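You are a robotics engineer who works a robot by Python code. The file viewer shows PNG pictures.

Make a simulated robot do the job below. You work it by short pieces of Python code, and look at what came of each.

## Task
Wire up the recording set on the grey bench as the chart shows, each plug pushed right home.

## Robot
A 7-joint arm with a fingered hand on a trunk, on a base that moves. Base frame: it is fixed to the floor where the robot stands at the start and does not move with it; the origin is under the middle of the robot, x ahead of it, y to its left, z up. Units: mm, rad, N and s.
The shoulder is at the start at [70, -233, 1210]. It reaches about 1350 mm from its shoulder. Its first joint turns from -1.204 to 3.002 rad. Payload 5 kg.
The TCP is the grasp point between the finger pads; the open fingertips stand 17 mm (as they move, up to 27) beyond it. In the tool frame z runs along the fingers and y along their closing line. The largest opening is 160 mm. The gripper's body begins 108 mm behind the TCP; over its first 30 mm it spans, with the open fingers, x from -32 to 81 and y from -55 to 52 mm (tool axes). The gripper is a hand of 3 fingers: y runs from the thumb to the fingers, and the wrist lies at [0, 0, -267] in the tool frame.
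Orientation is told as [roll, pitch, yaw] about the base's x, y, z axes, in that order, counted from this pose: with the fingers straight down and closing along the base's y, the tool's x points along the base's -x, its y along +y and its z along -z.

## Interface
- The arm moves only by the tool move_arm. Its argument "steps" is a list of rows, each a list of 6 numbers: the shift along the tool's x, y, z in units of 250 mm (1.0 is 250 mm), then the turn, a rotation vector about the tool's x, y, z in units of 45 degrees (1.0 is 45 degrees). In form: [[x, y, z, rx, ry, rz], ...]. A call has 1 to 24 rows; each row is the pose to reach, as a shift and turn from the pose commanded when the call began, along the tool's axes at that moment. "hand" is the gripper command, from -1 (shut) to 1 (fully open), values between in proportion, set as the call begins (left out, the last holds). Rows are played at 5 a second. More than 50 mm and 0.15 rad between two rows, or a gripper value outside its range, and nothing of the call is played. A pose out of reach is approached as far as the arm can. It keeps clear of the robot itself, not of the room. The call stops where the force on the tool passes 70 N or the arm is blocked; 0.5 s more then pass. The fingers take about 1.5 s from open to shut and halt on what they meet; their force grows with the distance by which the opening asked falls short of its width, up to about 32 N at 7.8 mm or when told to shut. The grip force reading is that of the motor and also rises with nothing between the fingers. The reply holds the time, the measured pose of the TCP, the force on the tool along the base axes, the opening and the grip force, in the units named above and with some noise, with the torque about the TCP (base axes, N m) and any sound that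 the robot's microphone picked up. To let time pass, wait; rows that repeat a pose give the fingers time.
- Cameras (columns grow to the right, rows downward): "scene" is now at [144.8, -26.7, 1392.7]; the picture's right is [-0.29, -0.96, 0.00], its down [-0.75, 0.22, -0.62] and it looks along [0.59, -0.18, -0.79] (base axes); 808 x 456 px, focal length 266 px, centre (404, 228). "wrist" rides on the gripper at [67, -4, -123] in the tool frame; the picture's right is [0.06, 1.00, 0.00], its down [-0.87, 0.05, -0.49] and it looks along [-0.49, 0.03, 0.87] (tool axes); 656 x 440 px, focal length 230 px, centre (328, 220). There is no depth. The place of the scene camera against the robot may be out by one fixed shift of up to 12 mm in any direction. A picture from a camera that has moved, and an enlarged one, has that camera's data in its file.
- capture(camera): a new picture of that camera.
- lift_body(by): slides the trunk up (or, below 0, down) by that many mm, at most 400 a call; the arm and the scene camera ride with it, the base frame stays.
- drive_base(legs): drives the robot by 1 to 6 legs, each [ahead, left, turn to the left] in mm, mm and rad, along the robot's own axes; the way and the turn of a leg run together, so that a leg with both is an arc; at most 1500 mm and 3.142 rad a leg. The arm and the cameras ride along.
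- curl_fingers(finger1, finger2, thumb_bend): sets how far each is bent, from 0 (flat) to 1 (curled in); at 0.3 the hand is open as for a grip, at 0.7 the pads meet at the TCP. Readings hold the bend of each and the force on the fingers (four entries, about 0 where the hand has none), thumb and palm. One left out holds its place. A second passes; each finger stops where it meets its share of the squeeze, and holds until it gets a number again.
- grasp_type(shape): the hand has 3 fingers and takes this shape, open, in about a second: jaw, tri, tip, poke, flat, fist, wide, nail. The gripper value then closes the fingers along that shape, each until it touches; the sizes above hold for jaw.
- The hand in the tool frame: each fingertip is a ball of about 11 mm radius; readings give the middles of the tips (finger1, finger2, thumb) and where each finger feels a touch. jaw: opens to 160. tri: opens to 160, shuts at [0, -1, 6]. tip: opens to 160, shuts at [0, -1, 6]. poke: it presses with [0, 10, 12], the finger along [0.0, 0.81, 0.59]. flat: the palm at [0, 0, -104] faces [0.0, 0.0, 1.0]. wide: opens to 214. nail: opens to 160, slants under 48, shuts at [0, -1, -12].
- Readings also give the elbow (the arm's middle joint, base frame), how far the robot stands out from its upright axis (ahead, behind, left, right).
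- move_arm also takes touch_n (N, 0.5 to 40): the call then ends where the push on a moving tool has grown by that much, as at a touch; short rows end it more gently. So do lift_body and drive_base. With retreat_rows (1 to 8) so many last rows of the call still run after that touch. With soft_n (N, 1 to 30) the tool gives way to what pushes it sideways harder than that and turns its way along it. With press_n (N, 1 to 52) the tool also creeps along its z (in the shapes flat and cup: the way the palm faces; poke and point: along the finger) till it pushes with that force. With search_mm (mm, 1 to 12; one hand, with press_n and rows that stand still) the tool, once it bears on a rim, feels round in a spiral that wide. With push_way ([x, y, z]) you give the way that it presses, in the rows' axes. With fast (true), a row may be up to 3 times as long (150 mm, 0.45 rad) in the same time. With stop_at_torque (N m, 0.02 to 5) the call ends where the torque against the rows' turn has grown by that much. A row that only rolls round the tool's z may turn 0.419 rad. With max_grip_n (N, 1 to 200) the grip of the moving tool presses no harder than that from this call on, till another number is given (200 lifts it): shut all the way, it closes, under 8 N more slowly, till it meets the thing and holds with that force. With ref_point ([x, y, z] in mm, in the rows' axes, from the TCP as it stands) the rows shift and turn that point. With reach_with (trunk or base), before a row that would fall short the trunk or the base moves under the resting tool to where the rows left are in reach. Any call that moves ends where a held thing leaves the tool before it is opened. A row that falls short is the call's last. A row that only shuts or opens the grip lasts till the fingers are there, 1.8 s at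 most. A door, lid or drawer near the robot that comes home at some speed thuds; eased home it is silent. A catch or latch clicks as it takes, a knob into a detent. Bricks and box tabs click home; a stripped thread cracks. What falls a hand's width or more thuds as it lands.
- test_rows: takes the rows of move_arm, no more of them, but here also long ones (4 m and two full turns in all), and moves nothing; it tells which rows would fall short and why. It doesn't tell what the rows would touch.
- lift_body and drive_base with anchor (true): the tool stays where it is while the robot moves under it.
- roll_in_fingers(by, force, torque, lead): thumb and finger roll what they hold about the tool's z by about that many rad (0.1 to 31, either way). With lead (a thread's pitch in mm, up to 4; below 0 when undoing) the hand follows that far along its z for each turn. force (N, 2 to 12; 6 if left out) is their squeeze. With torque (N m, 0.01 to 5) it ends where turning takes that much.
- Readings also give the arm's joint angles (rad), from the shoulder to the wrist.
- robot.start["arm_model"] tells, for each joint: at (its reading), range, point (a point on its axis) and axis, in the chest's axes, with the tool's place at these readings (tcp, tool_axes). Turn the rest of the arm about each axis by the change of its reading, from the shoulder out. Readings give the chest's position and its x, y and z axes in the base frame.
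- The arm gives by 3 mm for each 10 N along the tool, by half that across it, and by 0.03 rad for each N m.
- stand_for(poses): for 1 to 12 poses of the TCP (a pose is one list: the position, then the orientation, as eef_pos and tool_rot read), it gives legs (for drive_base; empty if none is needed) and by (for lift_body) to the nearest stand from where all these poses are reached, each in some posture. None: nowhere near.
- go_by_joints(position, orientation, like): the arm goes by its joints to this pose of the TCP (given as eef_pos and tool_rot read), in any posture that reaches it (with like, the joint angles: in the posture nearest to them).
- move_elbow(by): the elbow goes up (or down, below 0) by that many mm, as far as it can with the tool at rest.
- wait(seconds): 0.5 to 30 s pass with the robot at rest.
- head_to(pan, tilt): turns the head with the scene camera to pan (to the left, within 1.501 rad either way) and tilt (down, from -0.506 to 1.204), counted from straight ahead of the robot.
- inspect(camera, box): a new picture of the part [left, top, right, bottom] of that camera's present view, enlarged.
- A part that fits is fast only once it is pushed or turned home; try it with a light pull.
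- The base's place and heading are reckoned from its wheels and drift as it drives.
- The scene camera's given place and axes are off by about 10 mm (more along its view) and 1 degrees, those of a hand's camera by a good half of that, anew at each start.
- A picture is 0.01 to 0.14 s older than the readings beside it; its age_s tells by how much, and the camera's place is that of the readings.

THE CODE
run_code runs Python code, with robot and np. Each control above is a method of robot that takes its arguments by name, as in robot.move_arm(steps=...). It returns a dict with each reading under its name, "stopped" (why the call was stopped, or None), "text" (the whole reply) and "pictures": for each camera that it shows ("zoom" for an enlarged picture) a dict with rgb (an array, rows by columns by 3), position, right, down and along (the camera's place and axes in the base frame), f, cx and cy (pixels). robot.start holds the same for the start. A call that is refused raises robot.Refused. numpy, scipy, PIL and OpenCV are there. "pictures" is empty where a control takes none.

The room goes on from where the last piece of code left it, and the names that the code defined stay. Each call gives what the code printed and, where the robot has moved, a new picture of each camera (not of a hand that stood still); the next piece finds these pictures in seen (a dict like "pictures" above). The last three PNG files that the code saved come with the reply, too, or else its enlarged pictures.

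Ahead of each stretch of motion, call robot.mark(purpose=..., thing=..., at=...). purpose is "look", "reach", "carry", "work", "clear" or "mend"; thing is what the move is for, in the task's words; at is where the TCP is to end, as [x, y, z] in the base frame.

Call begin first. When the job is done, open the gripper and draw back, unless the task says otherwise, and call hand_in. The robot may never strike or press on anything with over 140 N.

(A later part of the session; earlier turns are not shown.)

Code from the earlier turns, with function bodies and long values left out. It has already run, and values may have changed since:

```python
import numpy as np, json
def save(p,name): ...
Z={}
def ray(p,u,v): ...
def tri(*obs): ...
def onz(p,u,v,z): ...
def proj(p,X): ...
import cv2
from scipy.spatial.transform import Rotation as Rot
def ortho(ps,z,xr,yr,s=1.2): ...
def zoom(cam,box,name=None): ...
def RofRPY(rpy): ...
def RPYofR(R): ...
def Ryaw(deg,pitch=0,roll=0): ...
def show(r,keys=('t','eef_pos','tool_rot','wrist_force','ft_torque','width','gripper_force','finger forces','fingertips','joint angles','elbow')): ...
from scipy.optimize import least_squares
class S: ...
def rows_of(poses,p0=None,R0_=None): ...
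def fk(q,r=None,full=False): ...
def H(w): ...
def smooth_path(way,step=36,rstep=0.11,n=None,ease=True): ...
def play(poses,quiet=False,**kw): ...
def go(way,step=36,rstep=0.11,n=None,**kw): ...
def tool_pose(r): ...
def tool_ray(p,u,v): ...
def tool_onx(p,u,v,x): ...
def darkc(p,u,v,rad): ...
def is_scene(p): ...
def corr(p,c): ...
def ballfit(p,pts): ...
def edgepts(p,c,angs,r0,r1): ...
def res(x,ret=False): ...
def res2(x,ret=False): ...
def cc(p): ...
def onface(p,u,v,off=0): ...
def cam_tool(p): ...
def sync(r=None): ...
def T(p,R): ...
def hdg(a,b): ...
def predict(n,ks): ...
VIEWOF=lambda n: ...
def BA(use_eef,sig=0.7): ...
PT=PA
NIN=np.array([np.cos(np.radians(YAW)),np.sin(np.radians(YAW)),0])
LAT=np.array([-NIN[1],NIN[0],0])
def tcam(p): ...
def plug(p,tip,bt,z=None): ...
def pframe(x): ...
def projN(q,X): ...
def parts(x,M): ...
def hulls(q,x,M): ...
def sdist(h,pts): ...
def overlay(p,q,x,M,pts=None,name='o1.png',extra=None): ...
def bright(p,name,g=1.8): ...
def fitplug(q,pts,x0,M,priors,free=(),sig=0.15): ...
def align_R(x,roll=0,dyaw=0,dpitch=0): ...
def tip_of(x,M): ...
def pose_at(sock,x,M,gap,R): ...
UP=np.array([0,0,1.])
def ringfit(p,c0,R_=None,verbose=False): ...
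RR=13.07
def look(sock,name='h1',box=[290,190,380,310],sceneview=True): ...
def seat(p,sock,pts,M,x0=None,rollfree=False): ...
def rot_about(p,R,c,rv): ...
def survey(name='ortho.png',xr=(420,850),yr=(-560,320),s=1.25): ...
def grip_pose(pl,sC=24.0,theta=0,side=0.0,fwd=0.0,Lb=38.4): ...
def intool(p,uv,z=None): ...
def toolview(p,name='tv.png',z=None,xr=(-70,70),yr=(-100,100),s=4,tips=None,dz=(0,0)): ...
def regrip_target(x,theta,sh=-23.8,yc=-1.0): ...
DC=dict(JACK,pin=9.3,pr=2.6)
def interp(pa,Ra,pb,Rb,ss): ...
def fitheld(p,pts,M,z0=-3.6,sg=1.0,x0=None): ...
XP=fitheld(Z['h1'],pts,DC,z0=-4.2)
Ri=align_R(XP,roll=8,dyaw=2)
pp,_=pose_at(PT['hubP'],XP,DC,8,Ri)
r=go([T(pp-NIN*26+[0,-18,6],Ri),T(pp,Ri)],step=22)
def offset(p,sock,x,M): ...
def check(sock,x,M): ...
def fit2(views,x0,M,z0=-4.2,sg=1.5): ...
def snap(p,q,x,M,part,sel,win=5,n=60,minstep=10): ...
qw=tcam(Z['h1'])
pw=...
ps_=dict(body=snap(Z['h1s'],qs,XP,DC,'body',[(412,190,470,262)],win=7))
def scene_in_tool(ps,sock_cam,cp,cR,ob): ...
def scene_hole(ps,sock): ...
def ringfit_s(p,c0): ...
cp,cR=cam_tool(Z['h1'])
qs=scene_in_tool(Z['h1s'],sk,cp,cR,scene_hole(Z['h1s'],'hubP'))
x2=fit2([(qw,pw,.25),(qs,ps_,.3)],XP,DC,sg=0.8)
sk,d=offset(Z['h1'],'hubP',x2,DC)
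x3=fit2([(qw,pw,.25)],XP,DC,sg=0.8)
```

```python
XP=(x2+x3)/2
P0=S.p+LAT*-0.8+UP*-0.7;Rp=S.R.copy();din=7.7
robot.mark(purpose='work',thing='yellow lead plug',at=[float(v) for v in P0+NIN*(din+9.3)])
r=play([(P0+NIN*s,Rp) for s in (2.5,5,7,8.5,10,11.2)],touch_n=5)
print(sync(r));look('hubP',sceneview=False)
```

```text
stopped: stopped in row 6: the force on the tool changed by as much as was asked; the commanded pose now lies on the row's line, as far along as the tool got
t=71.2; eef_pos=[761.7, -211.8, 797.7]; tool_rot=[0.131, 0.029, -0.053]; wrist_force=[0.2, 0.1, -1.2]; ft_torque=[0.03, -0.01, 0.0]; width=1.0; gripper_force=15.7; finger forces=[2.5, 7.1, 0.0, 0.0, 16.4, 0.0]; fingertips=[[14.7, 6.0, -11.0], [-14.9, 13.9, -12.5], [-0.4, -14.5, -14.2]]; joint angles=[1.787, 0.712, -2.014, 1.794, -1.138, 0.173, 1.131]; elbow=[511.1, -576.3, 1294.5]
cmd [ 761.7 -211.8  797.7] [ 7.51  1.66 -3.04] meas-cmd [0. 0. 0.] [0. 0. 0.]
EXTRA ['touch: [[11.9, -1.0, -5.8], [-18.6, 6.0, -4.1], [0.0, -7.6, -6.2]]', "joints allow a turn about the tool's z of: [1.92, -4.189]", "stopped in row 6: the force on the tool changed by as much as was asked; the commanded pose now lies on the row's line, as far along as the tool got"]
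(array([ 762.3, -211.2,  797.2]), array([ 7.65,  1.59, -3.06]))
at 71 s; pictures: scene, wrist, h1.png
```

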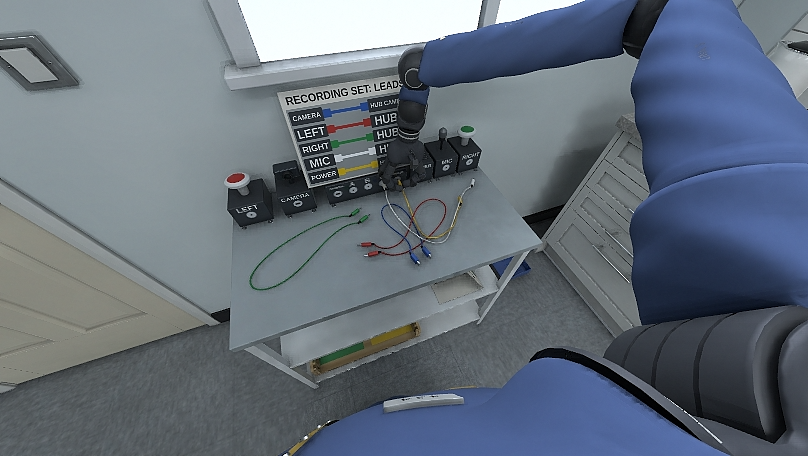

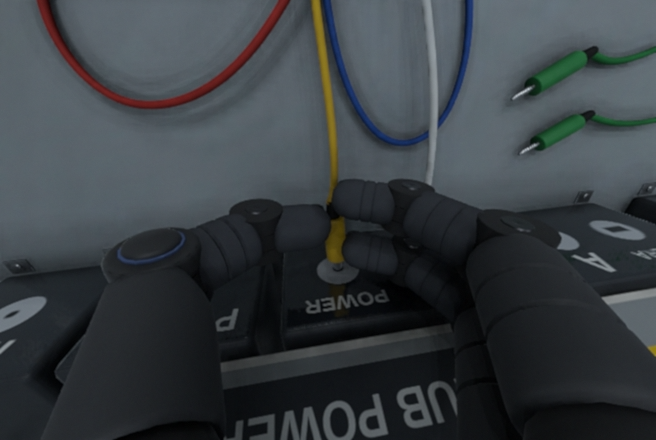

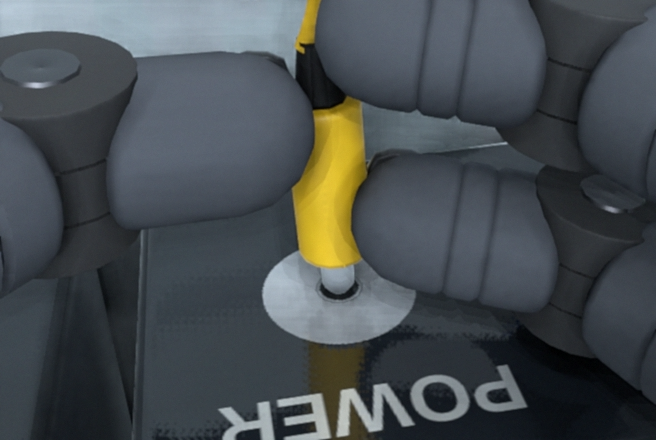

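```python
sk,d,qs=None,None,None
look('hubP');sk,d=offset(Z['h1'],'hubP',XP,DC);cp,cR=cam_tool(Z['h1']);qw=tcam(Z['h1'])
st=cR.T@(sk-cp);nt=cR.T@NIN
print('socket in tool',st.round(1),[round((st-np.array(t))@nt,1) for t in r['fingertips']])
zoom('wrist',[322,250,356,286],'h2');overlay(Z['h2'],tcam(Z['h2']),XP,DC,extra=[proj(tcam(Z['h2']),st)]);bright(Z['h2'],'h2.png',1.6)
```

```text
ring pts 58 inliers 58 rms 0.037
socket - tip: in, left, up [-0.37 -0.11  0.29] plug axis left, up (deg) [ 1.7 -0.3]
socket in tool [-34.7   3.3  -6.4] [np.float64(48.7), np.float64(18.4), np.float64(36.1)]
at 71 s; pictures: h1s.png, o1.png, h2.png
```

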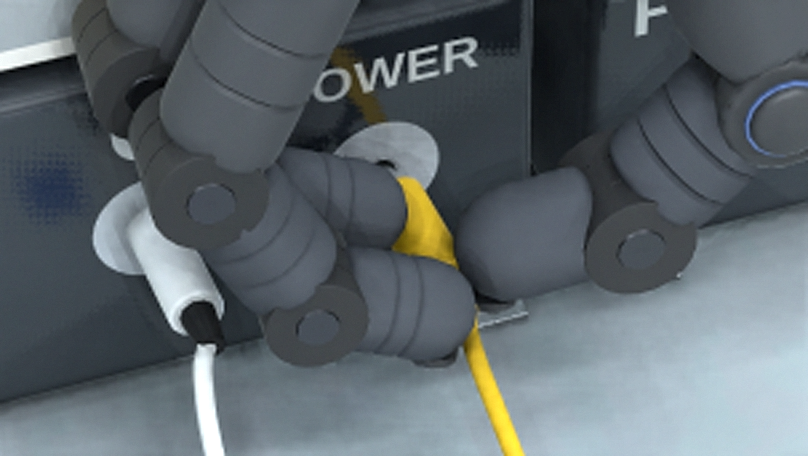

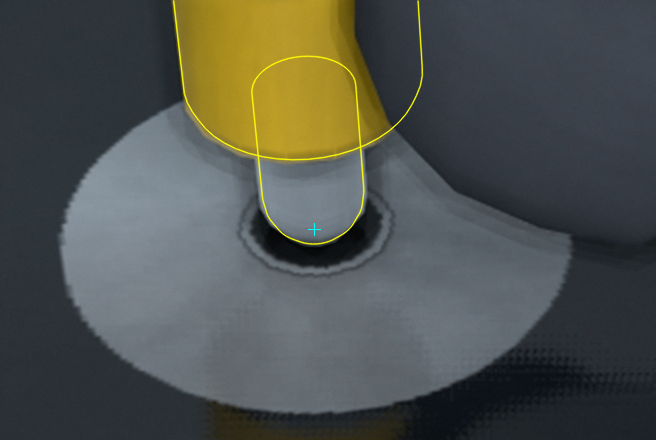

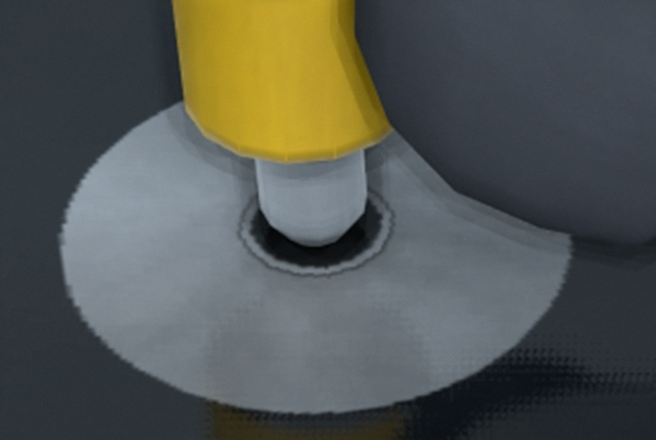

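```python
P0=S.p+UP*0.8;Rp=S.R.copy();pw_=[float(v) for v in Rp.T@NIN]
robot.mark(purpose='work',thing='yellow lead plug',at=[float(v) for v in P0+NIN*4])
r=play([(P0,Rp)]*4,press_n=7,search_mm=2.5,push_way=pw_)
print(sync(r));look('hubP');sk,d=offset(Z['h1'],'hubP',XP,DC)
```

```text
stopped: None
t=88.3; eef_pos=[768.9, -210.8, 800.6]; tool_rot=[0.144, 0.003, -0.029]; wrist_force=[-4.1, 0.8, 0.2]; ft_torque=[-0.01, -0.08, 0.09]; width=0.4; gripper_force=15.9; finger forces=[3.3, 7.0, 0.1, 0.1, 16.7, 0.0]; fingertips=[[14.6, 6.4, -10.3], [-15.8, 12.2, -12.4], [-0.4, -14.8, -12.6]]; joint angles=[1.768, 0.726, -1.977, 1.796, -1.145, 0.148, 1.098]; elbow=[509.5, -580.4, 1284.0]
cmd [ 768.9 -210.8  800.6] [ 8.25  0.17 -1.66] meas-cmd [0. 0. 0.] [0. 0. 0.]
EXTRA ['mean force: [-4.46, -0.02, -0.05]', 'touch: [[13.2, -1.0, -6.3], [-21.9, 6.1, -2.3], [1.3, -7.3, -5.5]]', "joints allow a turn about the tool's z of: [1.92, -4.189]", 'the tool went since the first touch: [3.1, 1.4, 3.0]']
(array([ 766. , -210.9,  800.5]), array([ 8.37,  0.23, -1.7 ]))
ring pts 50 inliers 50 rms 0.028
socket - tip: in, left, up [-5.94 -2.24 -3.81] plug axis left, up (deg) [3.  1.1]
at 88 s; pictures: scene, wrist, h1.png, h1s.png
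```

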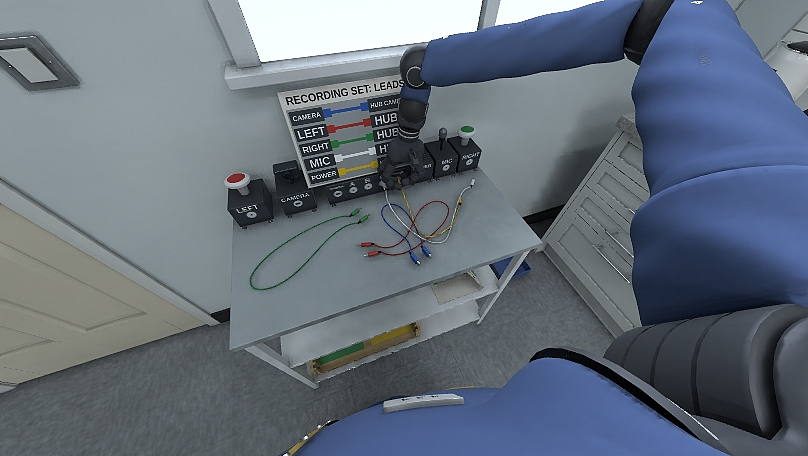

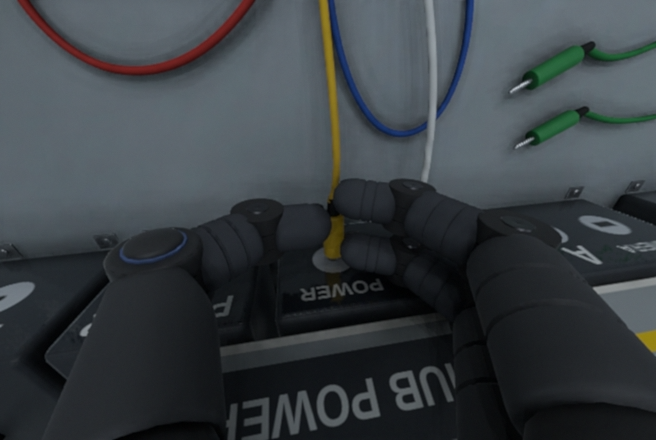

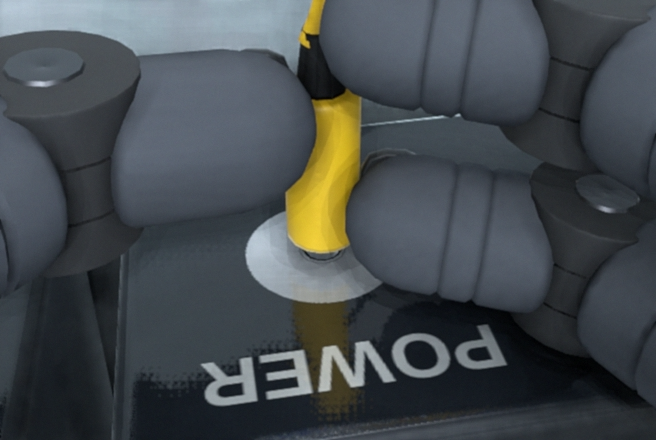

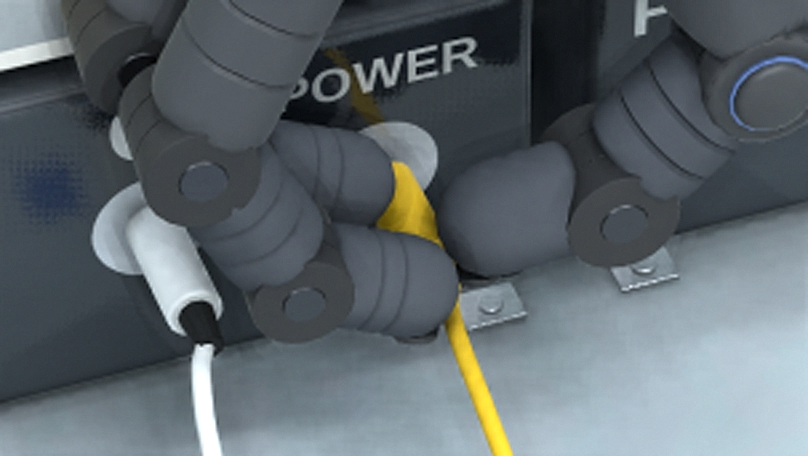

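```python
x,st,nt=seat(Z['h1'],'hubP',dict(body=[(318,253.5),(296,247),(340,250),(287,235),(286,200),(360,105),(360,150)],boot=[(296,62),(299,45),(326,100)]),DC)
print([round((st-np.array(t))@nt,1) for t in r['fingertips']])
x_=fitheld(Z['h1'],dict(body=[(318,253.5),(296,247),(340,250),(287,235),(286,200),(360,105),(360,150)],boot=[(296,62),(299,45),(326,100)]),DC,z0=-3.8,sg=0.5)
c,u,n,w=pframe(x_);t=((st-c)@nt)/(u@nt);print('free fit: gap',t.round(1),'off axis',(c+u*t-st).round(1))
```

```text
ring pts 50 inliers 50 rms 0.028
socket in tool [-29.4   0.1  -2.7] shoulder [-25.6  -0.1  -2.8] angles [-4.4  1.6] axis [-5.2  0.6] GAP 3.79 cost 3.2
[np.float64(43.3), np.float64(12.5), np.float64(30.3)]
shoulder [-25.2  -0.1  -3.4] angles [-4.4  2.1] tip [-34.4   0.6  -3. ] cost 2.4
free fit: gap 4.3 off axis [-0.   0.1 -0.5]
at 88 s; pictures: o1.png
```

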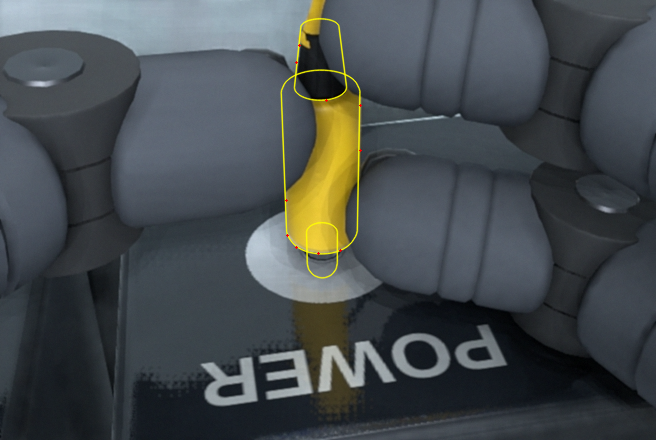

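```python
def twist_push(x,deg=9,push=9,touch=15,back=0.0,cx=-4,**kw):
    c,u,n,w=pframe(x);ct=c+u*((cx-c[0])/u[0]);P0=S.p.copy();Rp=S.R.copy();cw=P0+Rp@ct;ax=-Rp[:,2]
    poses=[]
    for s in (.3,.65,1):
        p_,R_=rot_about(P0,Rp,cw,np.radians(deg*s)*ax);poses.append((p_-NIN*back*s,R_))
    p_,R_=poses[-1]
    poses+=[(p_+NIN*s,R_) for s in np.arange(1,push+.1,1)]
    robot.mark(purpose='work',thing=S.thing,at=[float(v) for v in p_+NIN*4])
    return play(poses,touch_n=touch,**kw)
S.thing='yellow lead plug'
r=twist_push(x,deg=9,push=9,touch=13,back=0.5)
print(sync(r));look('hubP')
```

```text
stopped: stopped in row 11: the force on the tool changed by as much as was asked; the commanded pose now lies on the row's line, as far along as the tool got
t=91.2; eef_pos=[769.8, -213.1, 799.9]; tool_rot=[0.142, -0.015, 0.12]; wrist_force=[-2.1, -0.5, -0.6]; ft_torque=[0.03, 0.02, -0.11]; width=0.3; gripper_force=16.0; finger forces=[3.6, 4.7, 0.0, 0.0, 18.4, 0.0]; fingertips=[[14.7, 7.2, -9.0], [-15.0, 11.5, -13.3], [0.4, -14.8, -12.2]]; joint angles=[1.773, 0.723, -1.986, 1.791, -1.143, 0.154, 0.942]; elbow=[508.9, -579.5, 1284.1]
cmd [ 769.8 -213.1  799.9] [ 8.14 -0.86  6.88] meas-cmd [0. 0. 0.] [0. 0. 0.]
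EXTRA ['touch: [[14.4, -0.5, -4.1], [-20.8, 4.0, -3.1], [-1.8, -7.0, -4.7]]', "joints allow a turn about the tool's z of: [2.094, -4.014]", "stopped in row 11: the force on the tool changed by as much as was asked; the commanded pose now lies on the row's line, as far along as the tool got"]
(array([ 768.2, -212.9,  799.2]), array([ 8.01, -0.99,  6.9 ]))
at 91 s; pictures: scene, wrist, h1.png, h1s.png
```

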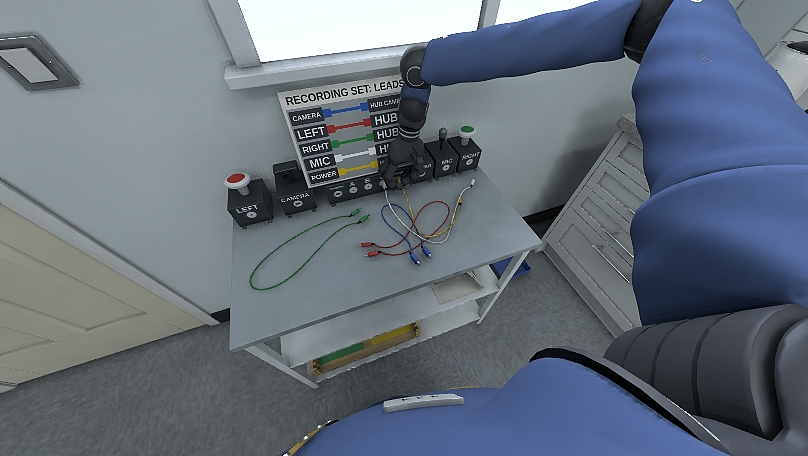

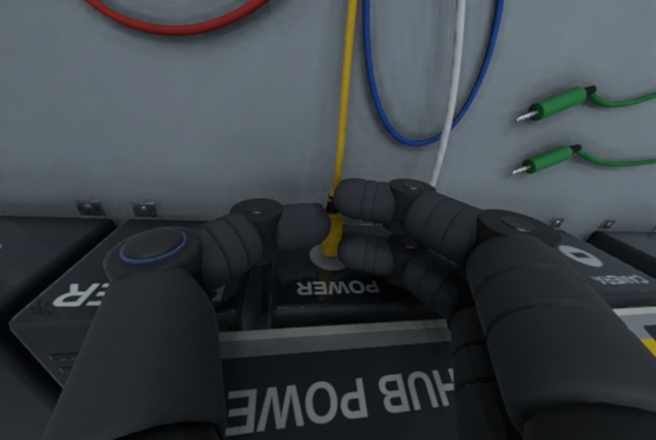

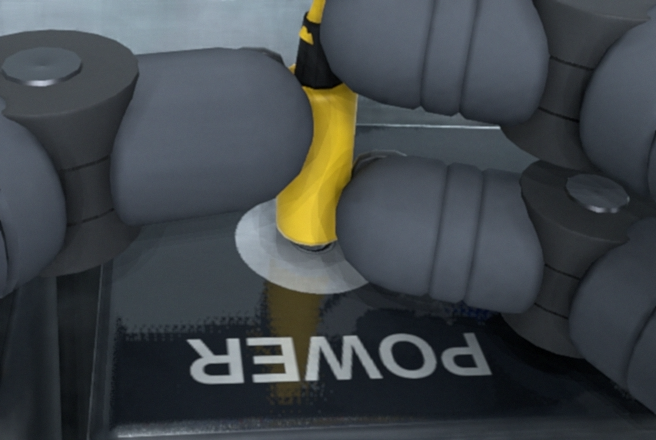

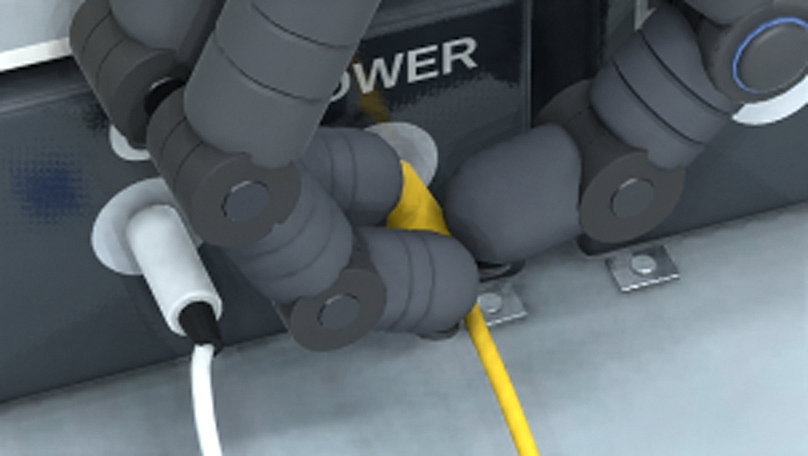

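```python
pts=dict(body=[(310,245.5),(286,238),(334,243),(277,225),(277,205),(356,100),(354,150),(294,66)],boot=[(296,62),(301,25),(320,89)])
x,st,nt=seat(Z['h1'],'hubP',pts,DC)
print([round((st-np.array(t))@nt,1) for t in r['fingertips']])
```

```text
ring pts 50 inliers 49 rms 0.051
socket in tool [-27.9  -1.7  -2.2] shoulder [-24.8  -1.8  -2.2] angles [-1.4 -0.5] axis [3.5 0.5] GAP 3.09 cost 4.1
[np.float64(43.2), np.float64(13.8), np.float64(27.6)]
at 91 s; pictures: o1.png
```

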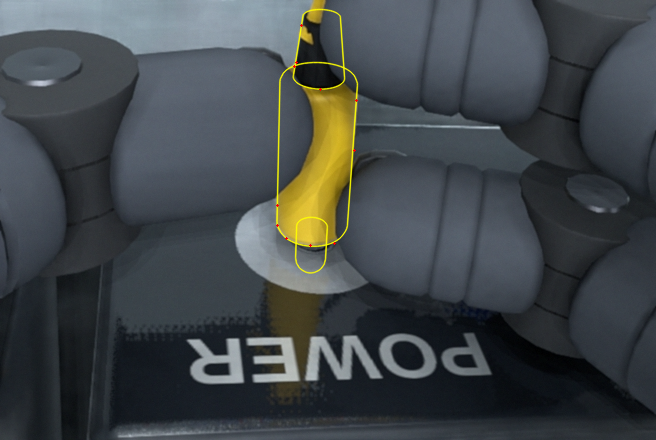

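```python
def stage2_pose(st,nt,gap,theta=3.0,zc=-8.0,yc=-1.2,sh=-26.6):
    """hand pose for a level grip on a plug that stands in the socket"""
    P0,Rp=S.p.copy(),S.R.copy();shw=P0+Rp@(st-nt*gap)
    th0=np.arctan2(-nt[1],-nt[0]);Rn=Rot.from_rotvec(-Rp[:,2]*(np.radians(theta)-th0)).as_matrix()@Rp
    n2=Rn.T@(Rp@nt);m=np.array([sh+20,yc-2.6*np.tan(np.radians(theta)),zc]);want=m+n2*20
    return shw-Rn@want,Rn
pg,Rg=stage2_pose(st,nt,3.3);print(pg-S.p)
robot.mark(purpose='work',thing=S.thing,at=[float(v) for v in pg])
r=play([(S.p,S.R)]*2+interp(S.p,S.R,pg,Rg,(.4,.8,1)),hand=H(18))
print(sync(r));look('hubP')
```

```text
[-2.03100049  1.6604224  -5.39963599]
stopped: None
t=93.2; eef_pos=[765.7, -210.1, 795.5]; tool_rot=[0.143, -0.014, 0.116]; wrist_force=[0.2, 0.6, 0.0]; ft_torque=[-0.01, -0.04, -0.01]; width=17.4; gripper_force=0.0; finger forces=[0.0, 0.1, 0.1, 0.0, 0.0, 0.0]; fingertips=[[14.8, 19.9, -11.9], [-15.2, 19.6, -12.2], [-0.1, -20.5, -12.4]]; joint angles=[1.765, 0.721, -1.984, 1.794, -1.138, 0.147, 0.953]; elbow=[511.2, -579.4, 1277.1]
cmd [ 767.8 -211.4  794.5] [ 8.14 -0.79  6.41] meas-cmd [-2.1  1.3  1. ] [ 0.05 -0.    0.24]
EXTRA ["joints allow a turn about the tool's z of: [2.094, -4.014]"]
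(array([ 766.5, -210.6,  794.4]), array([ 8.2 , -0.81,  6.5 ]))
at 93 s; pictures: scene, wrist, h1.png, h1s.png
```

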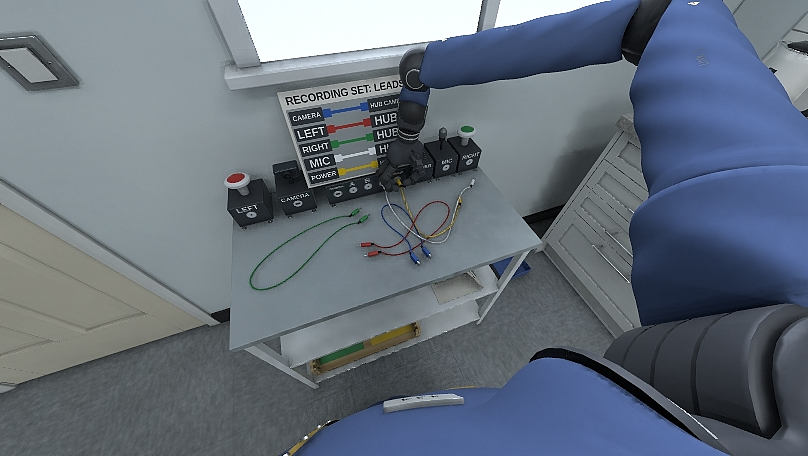

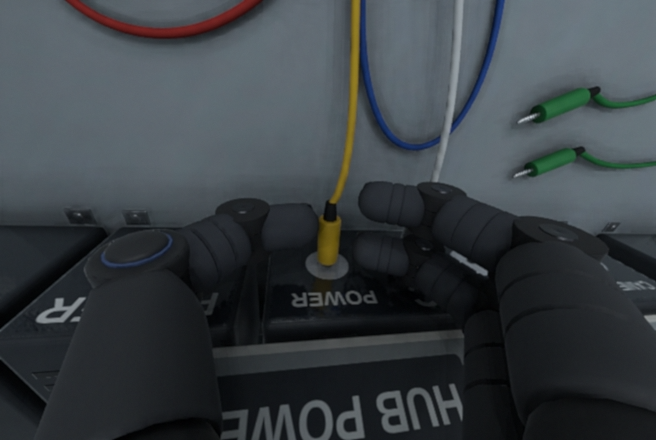

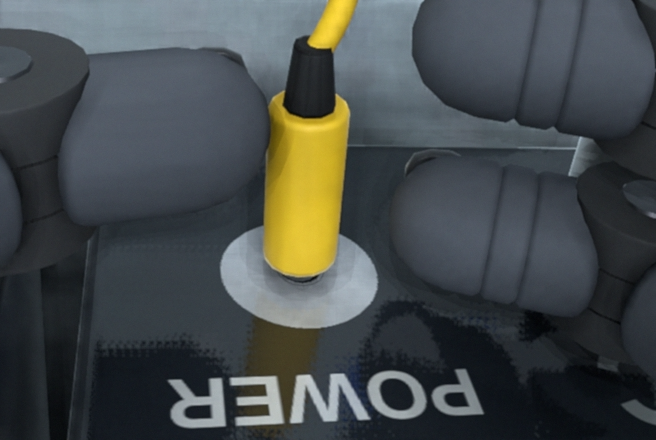

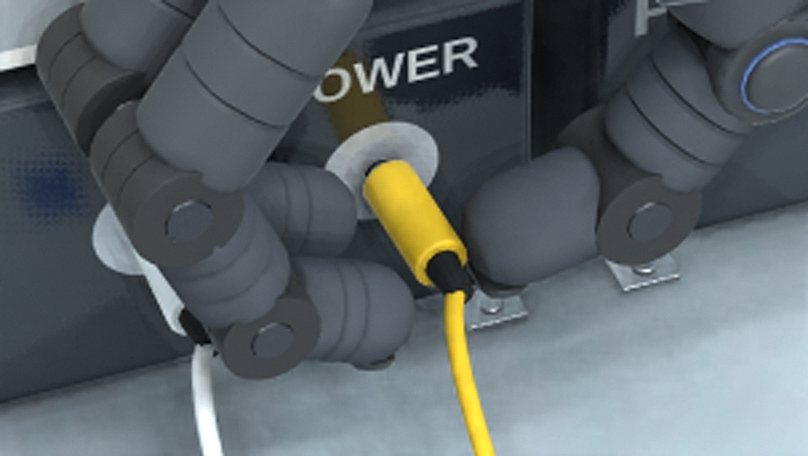

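```python
pts=dict(body=[(300,277),(275,268),(326,270),(263,250),(267,180),(270,110),(350,112),(344,185),(337,250),(280,93),(342,96)],boot=[(283,105),(294,45),(303,36),(335,100),(333,60)])
x,st,nt=seat(Z['h1'],'hubP',pts,DC)
qw=tcam(Z['h1']);pw=dict(body=snap(Z['h1'],qw,x,DC,'body',[(255,95,362,290)],n=70),boot=pts['boot'])
def pri(x,M):
    c,u,n,w=pframe(x);t=((st-c)@nt)/(u@nt);return list((c+u*t-st)/0.2)+[(x[4]-np.arcsin(nt[2]))/.05,(M['L']-28.4)/.3]
x,M2,c=fitplug(qw,pw,x,DC,pri,free=('r','L','bev'));print(x[:3].round(1),np.degrees(x[3:]).round(1),M2,'gap',(st-x[:3])@nt);overlay(Z['h1'],qw,x,M2,pw)
```

```text
ring pts 75 inliers 75 rms 0.033
socket in tool [-29.5  -3.7  -8.4] shoulder [-26.   -3.8  -8.4] angles [-0.3  0.7] axis [3.  0.4] GAP 3.51 cost 5.4
[-26.   -3.9  -8.4] [-0.2  0.6] {'pin': 9.3, 'pr': 2.6, 'L': np.float64(28.37672032618906), 'r': np.float64(6.019739201640995), 'bl': np.float64(10.004314991595955), 'br0': np.float64(3.935361037661933), 'br1': np.float64(2.762278445558279), 'bev': np.float64(0.8407082865920984)} gap 3.4316814886052507
at 93 s; pictures: o1.png
```

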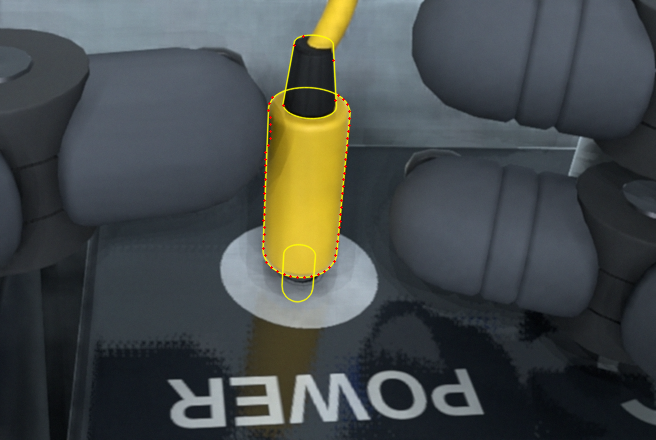

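```python
P0=S.p-S.R[:,1]*1.0-NIN*0.7;Rp=S.R.copy()
robot.mark(purpose='work',thing=S.thing,at=[float(v) for v in P0+NIN*4])
r=play([(P0,Rp)]*5,hand=-1,max_grip_n=24)
r=play([(P0+NIN*s,Rp) for s in (1,2,3,4,5,6,7,8,9,10)],touch_n=18)
print(sync(r));look('hubP')
```

```text
stopped: None
t=94.7; eef_pos=[766.5, -212.3, 795.3]; tool_rot=[0.143, -0.014, 0.116]; wrist_force=[-0.8, -0.6, 0.3]; ft_torque=[0.04, 0.02, -0.01]; width=3.4; gripper_force=24.5; finger forces=[1.4, 2.7, 0.1, 0.0, 9.3, 0.1]; fingertips=[[15.2, 7.9, -11.6], [-15.2, 11.1, -13.0], [0.2, -16.8, -12.9]]; joint angles=[1.765, 0.724, -1.984, 1.794, -1.138, 0.145, 0.953]; elbow=[510.6, -581.3, 1278.7]
cmd [ 767.2 -212.5  794.4] [ 8.14 -0.79  6.41] meas-cmd [-0.7  0.2  0.9] [ 0.05 -0.    0.24]
EXTRA ['mean force: [0.15, 0.01, 0.21]', 'touch: [[11.8, -0.7, -8.0], [-15.4, 2.3, -10.0], [0.1, -7.8, -9.9]]', "joints allow a turn about the tool's z of: [2.094, -4.014]"]
stopped: None
t=97.0; eef_pos=[773.1, -211.3, 795.8]; tool_rot=[0.143, -0.014, 0.116]; wrist_force=[-8.6, -1.1, 2.0]; ft_torque=[0.0, -0.07, -0.07]; width=1.9; gripper_force=5.0; finger forces=[1.9, 3.3, 0.0, 0.0, 7.5, 0.0]; fingertips=[[15.4, 7.4, -10.2], [-14.8, 11.1, -12.0], [0.3, -16.0, -12.6]]; joint angles=[1.763, 0.716, -1.983, 1.775, -1.141, 0.152, 0.942]; elbow=[510.8, -571.6, 1283.2]
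cmd [ 777.2 -211.8  794.4] [ 8.14 -0.79  6.41] meas-cmd [-4.1  0.5  1.4] [ 0.05 -0.    0.24]
EXTRA ['touch: [[13.7, 0.4, -5.5], [-17.1, 5.1, -9.4], [-0.8, -7.3, -7.3]]', "joints allow a turn about the tool's z of: [2.094, -4.014]"]
(array([ 772.9, -210.2,  794.6]), array([ 8.24, -0.88,  6.5 ]))
at 97 s; pictures: scene, wrist, h1.png, h1s.png
```

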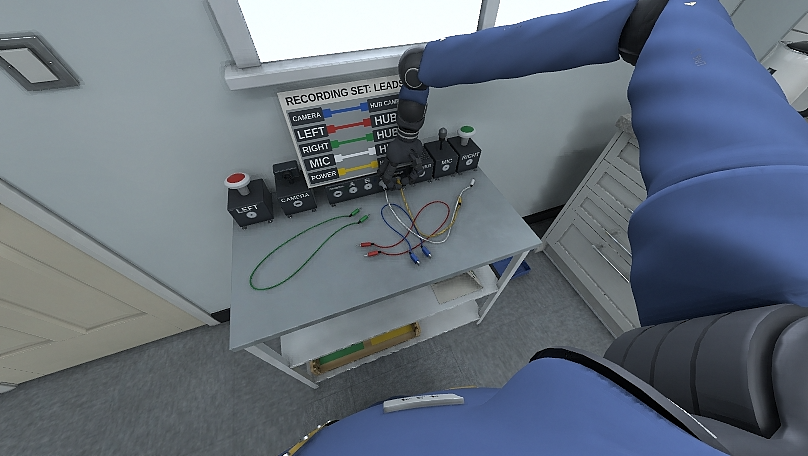

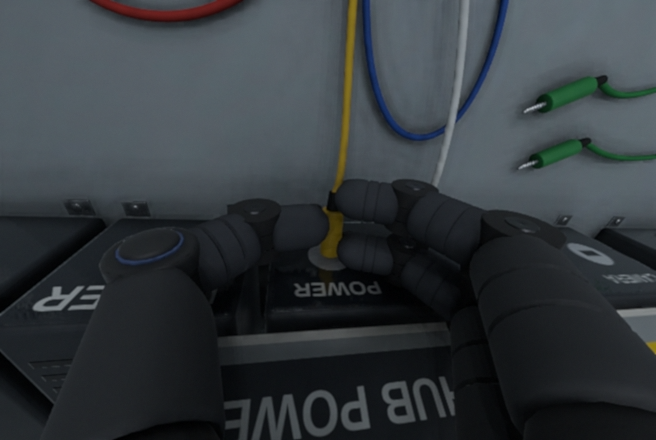

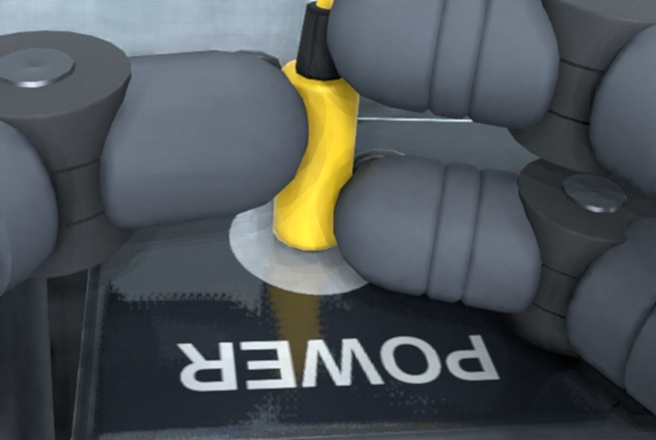

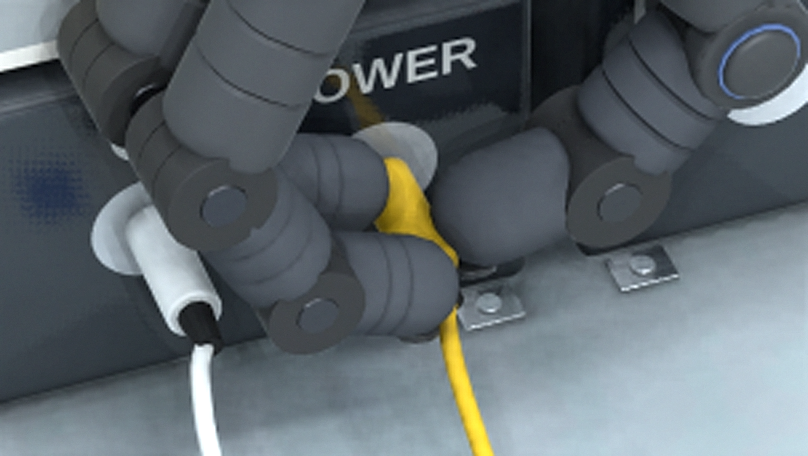

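```python
pts=dict(body=[(305,249.5),(282,241),(330,247),(274,228),(275,205),(359,100),(356,150),(284,67),(293,60)],boot=[(297,60),(302,15),(320,80)])
x,st,nt=seat(Z['h1'],'hubP',pts,DC)
print([round((st-np.array(t))@nt,1) for t in r['fingertips']])
```

```text
ring pts 45 inliers 40 rms 0.037
socket in tool [-23.4  -2.4  -7.6] shoulder [-21.7  -2.4  -7.5] angles [-0.2 -3.8] axis [3.1 0.4] GAP 1.72 cost 6.3
[np.float64(39.3), np.float64(9.3), np.float64(23.0)]
at 97 s; pictures: o1.png
```

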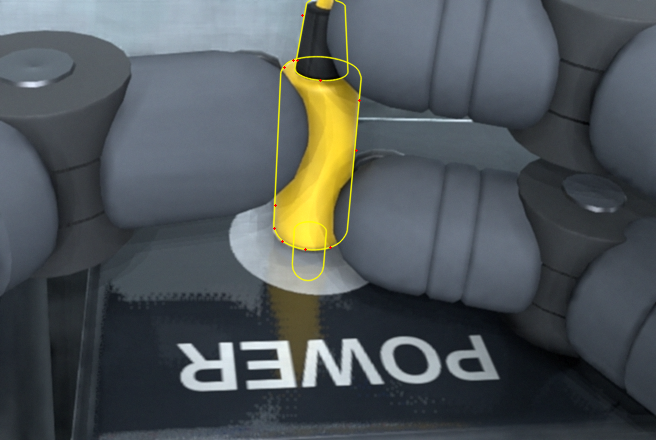

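```python
def rim_pose(P0,Rp,st,nt,gap,theta=10.0,s=38.5,pt=(-2.5,-0.8,-10.5)):
    """hand pose with the thumb just behind the rear rim of a plug that stands in the socket"""
    w=P0+Rp@(st-nt*(gap+s));th0=np.arctan2(-nt[1],-nt[0])
    Rn=Rot.from_rotvec(-Rp[:,2]*(np.radians(theta)-th0)).as_matrix()@Rp
    return w-Rn@np.array(pt),Rn
Pm=np.array(r['eef_pos'])+[0,-0.5,-0.7]
pg,Rg=rim_pose(Pm,S.R,st,nt,1.7);print(pg-Pm)
robot.mark(purpose='mend',thing=S.thing,at=[float(v) for v in pg])
r=play([(Pm+NIN*.5,S.R)]*2+interp(Pm,S.R,pg,Rg,(.25,.6,.9,1)),hand=H(16),max_grip_n=200)
r=play([(pg,Rg)]*3,hand=H(5))
print(sync(r));look('hubP')
```

```text
[-19.2489983   -1.54285937  -2.82477413]
stopped: None
t=98.6; eef_pos=[752.3, -212.4, 792.8]; tool_rot=[0.138, -0.033, 0.235]; wrist_force=[0.7, -0.1, -0.2]; ft_torque=[0.01, 0.01, 0.01]; width=16.2; gripper_force=0.0; finger forces=[0.0, 0.0, 0.0, 0.0, 0.0, 0.1]; fingertips=[[15.1, 19.5, -10.5], [-15.1, 19.2, -11.9], [0.2, -20.4, -12.7]]; joint angles=[1.768, 0.738, -1.99, 1.831, -1.134, 0.129, 0.848]; elbow=[506.3, -585.2, 1280.7]
cmd [ 753.9 -213.3  792.3] [ 7.99 -1.77 13.28] meas-cmd [-1.6  0.9  0.5] [-0.05 -0.14  0.18]
EXTRA ["joints allow a turn about the tool's z of: [2.269, -4.014]"]
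stopped: None
t=100.1; eef_pos=[752.4, -212.5, 792.6]; tool_rot=[0.138, -0.033, 0.235]; wrist_force=[0.2, 0.7, 0.6]; ft_torque=[0.03, 0.0, -0.04]; width=5.1; gripper_force=0.0; finger forces=[0.0, 0.0, 0.0, 0.1, 0.0, 0.1]; fingertips=[[14.9, 11.4, -12.6], [-15.2, 13.9, -10.6], [-0.3, -15.6, -13.0]]; joint angles=[1.766, 0.737, -1.99, 1.829, -1.134, 0.129, 0.846]; elbow=[503.1, -584.7, 1281.1]
cmd [ 753.9 -213.3  792.3] [ 7.99 -1.77 13.28] meas-cmd [-1.5  0.8  0.3] [-0.05 -0.14  0.18]
EXTRA ['mean force: [-0.1, 0.15, -0.03]', "joints allow a turn about the tool's z of: [2.269, -4.014]"]
(array([ 752.3, -211.1,  791.7]), array([ 7.9 , -1.95, 13.49]))
at 100 s; pictures: scene, wrist, h1.png, h1s.png
```

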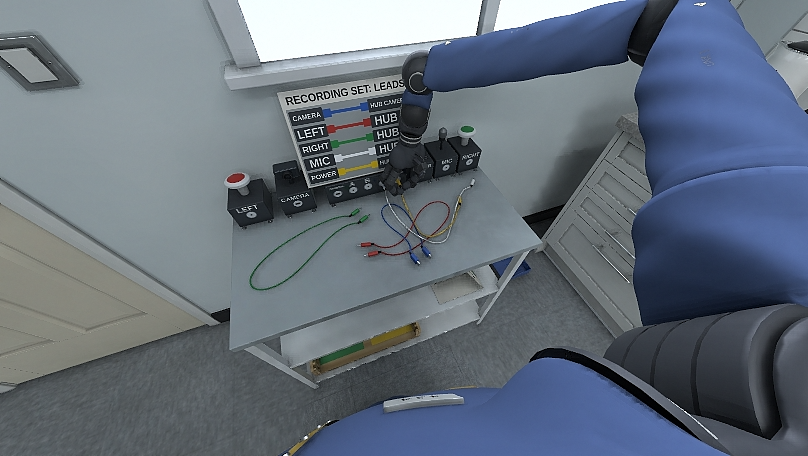

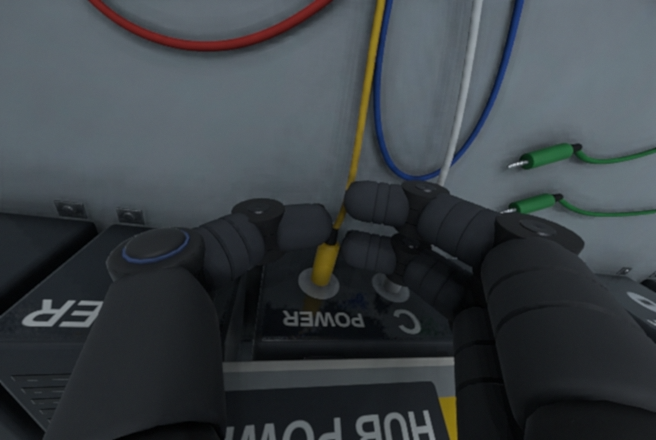

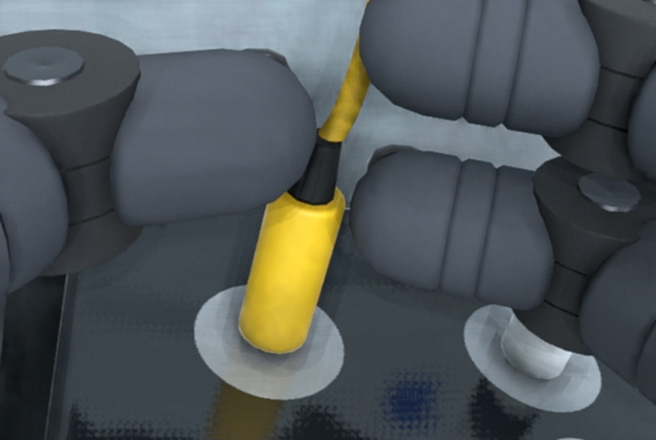

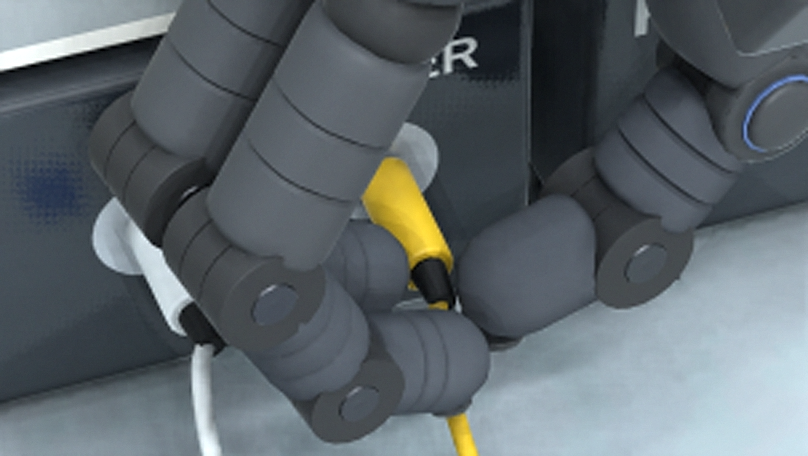

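```python
P0=S.p.copy();Rp=S.R.copy()
robot.mark(purpose='work',thing=S.thing,at=[float(v) for v in P0+NIN*5])
r=play([(P0+NIN*s,Rp) for s in (0,0.5,1.5,3,4.5,6,7,8,9,10,11,12,13)],touch_n=16,hand=H(1.8))
print(sync(r));look('hubP')
```

```text
stopped: None
t=103.3; eef_pos=[761.8, -212.3, 792.4]; tool_rot=[0.138, -0.031, 0.237]; wrist_force=[-14.5, -1.0, 1.0]; ft_torque=[0.01, -0.19, 0.06]; width=0.1; gripper_force=15.1; finger forces=[0.0, 10.1, 0.0, 0.0, 16.9, 0.0]; fingertips=[[14.3, 4.6, -13.7], [-14.8, 12.5, -11.3], [-0.4, -10.2, -13.2]]; joint angles=[1.763, 0.728, -1.988, 1.805, -1.136, 0.138, 0.833]; elbow=[505.9, -579.7, 1282.8]
cmd [ 766.8 -212.5  792.3] [ 7.99 -1.77 13.28] meas-cmd [-5.   0.2  0.1] [-0.08 -0.03  0.3 ]
EXTRA ['touch: [-, [-13.8, 5.0, -8.3], [-6.4, -3.0, -7.2]]', "joints allow a turn about the tool's z of: [2.269, -4.014]", 'heard: snap']
(array([ 759.7, -212. ,  791.2]), array([ 7.96, -1.97, 13.7 ]))
at 103 s; pictures: scene, wrist, h1.png, h1s.png
```

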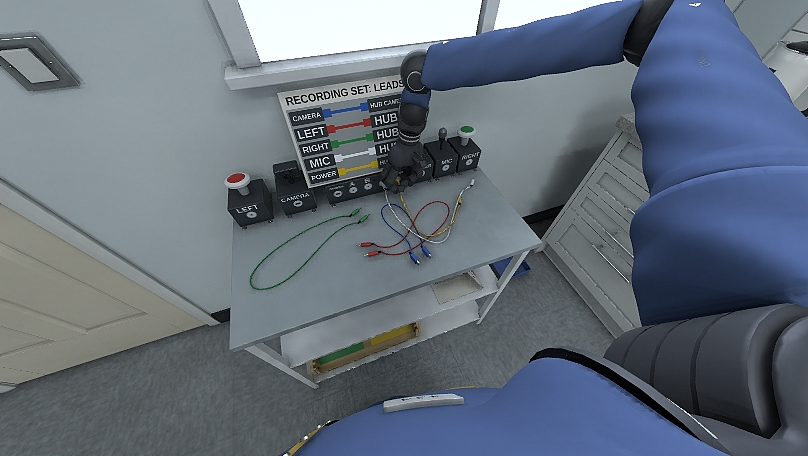

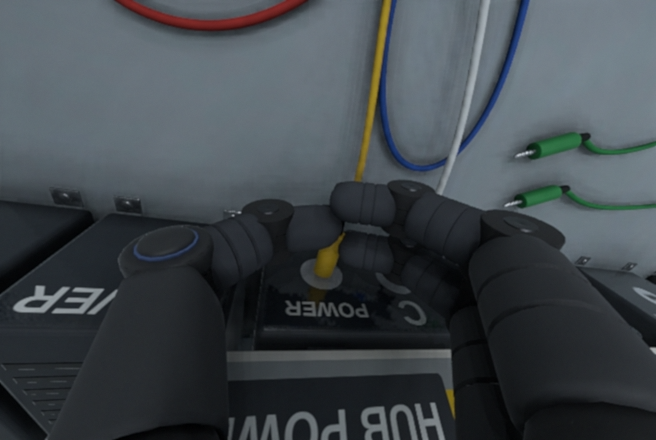

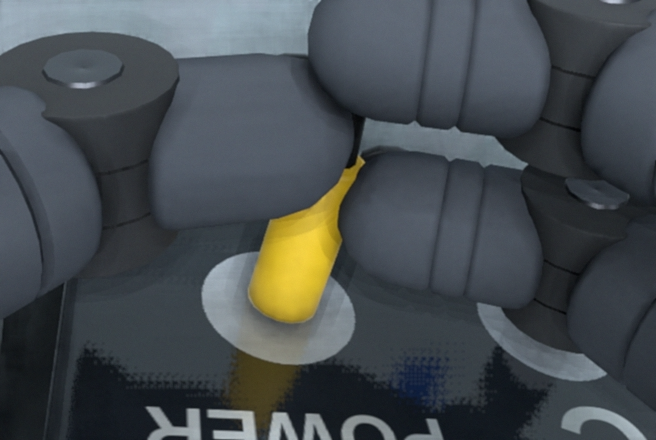

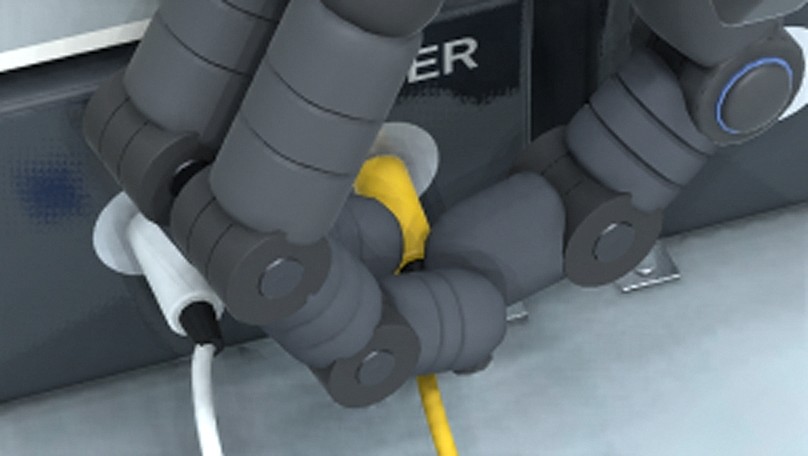

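```python
Pm=np.array(r['eef_pos']);Rp=S.R.copy()
robot.mark(purpose='clear',thing=S.thing,at=[float(v) for v in Pm-NIN*10+UP*28])
R2=Ryaw(10,0,3)
r=play([(Pm,Rp),(Pm-NIN*1.5,Rp),(Pm-NIN*3+UP*3,Rp)]+interp(Pm-NIN*3+UP*3,Rp,Pm-NIN*10+UP*30,R2,(.45,1)),hand=H(22))
print(sync(r));look('hubP',box=[270,170,390,310],sceneview=False);survey()
```

```text
stopped: None
t=104.8; eef_pos=[750.9, -212.1, 821.8]; tool_rot=[0.056, -0.004, 0.177]; wrist_force=[-0.5, 0.0, 0.2]; ft_torque=[0.01, -0.03, 0.02]; width=21.6; gripper_force=0.0; finger forces=[0.0, 0.1, 0.0, 0.0, 0.0, 0.0]; fingertips=[[14.5, 21.4, -12.0], [-14.5, 22.3, -11.2], [-0.5, -23.4, -13.3]]; joint angles=[1.813, 0.695, -1.988, 1.841, -1.225, 0.136, 0.953]; elbow=[510.6, -565.1, 1309.1]
cmd [ 751.8 -212.9  822.4] [ 3.  0. 10.] meas-cmd [-0.9  0.8 -0.6] [ 0.25 -0.19  0.14]
EXTRA ["joints allow a turn about the tool's z of: [2.094, -4.014]"]
(array([ 749.7, -213.3,  822.8]), array([ 3.19, -0.32, 10.06]))
at 105 s; pictures: scene, wrist, h1.png, ortho.png
```

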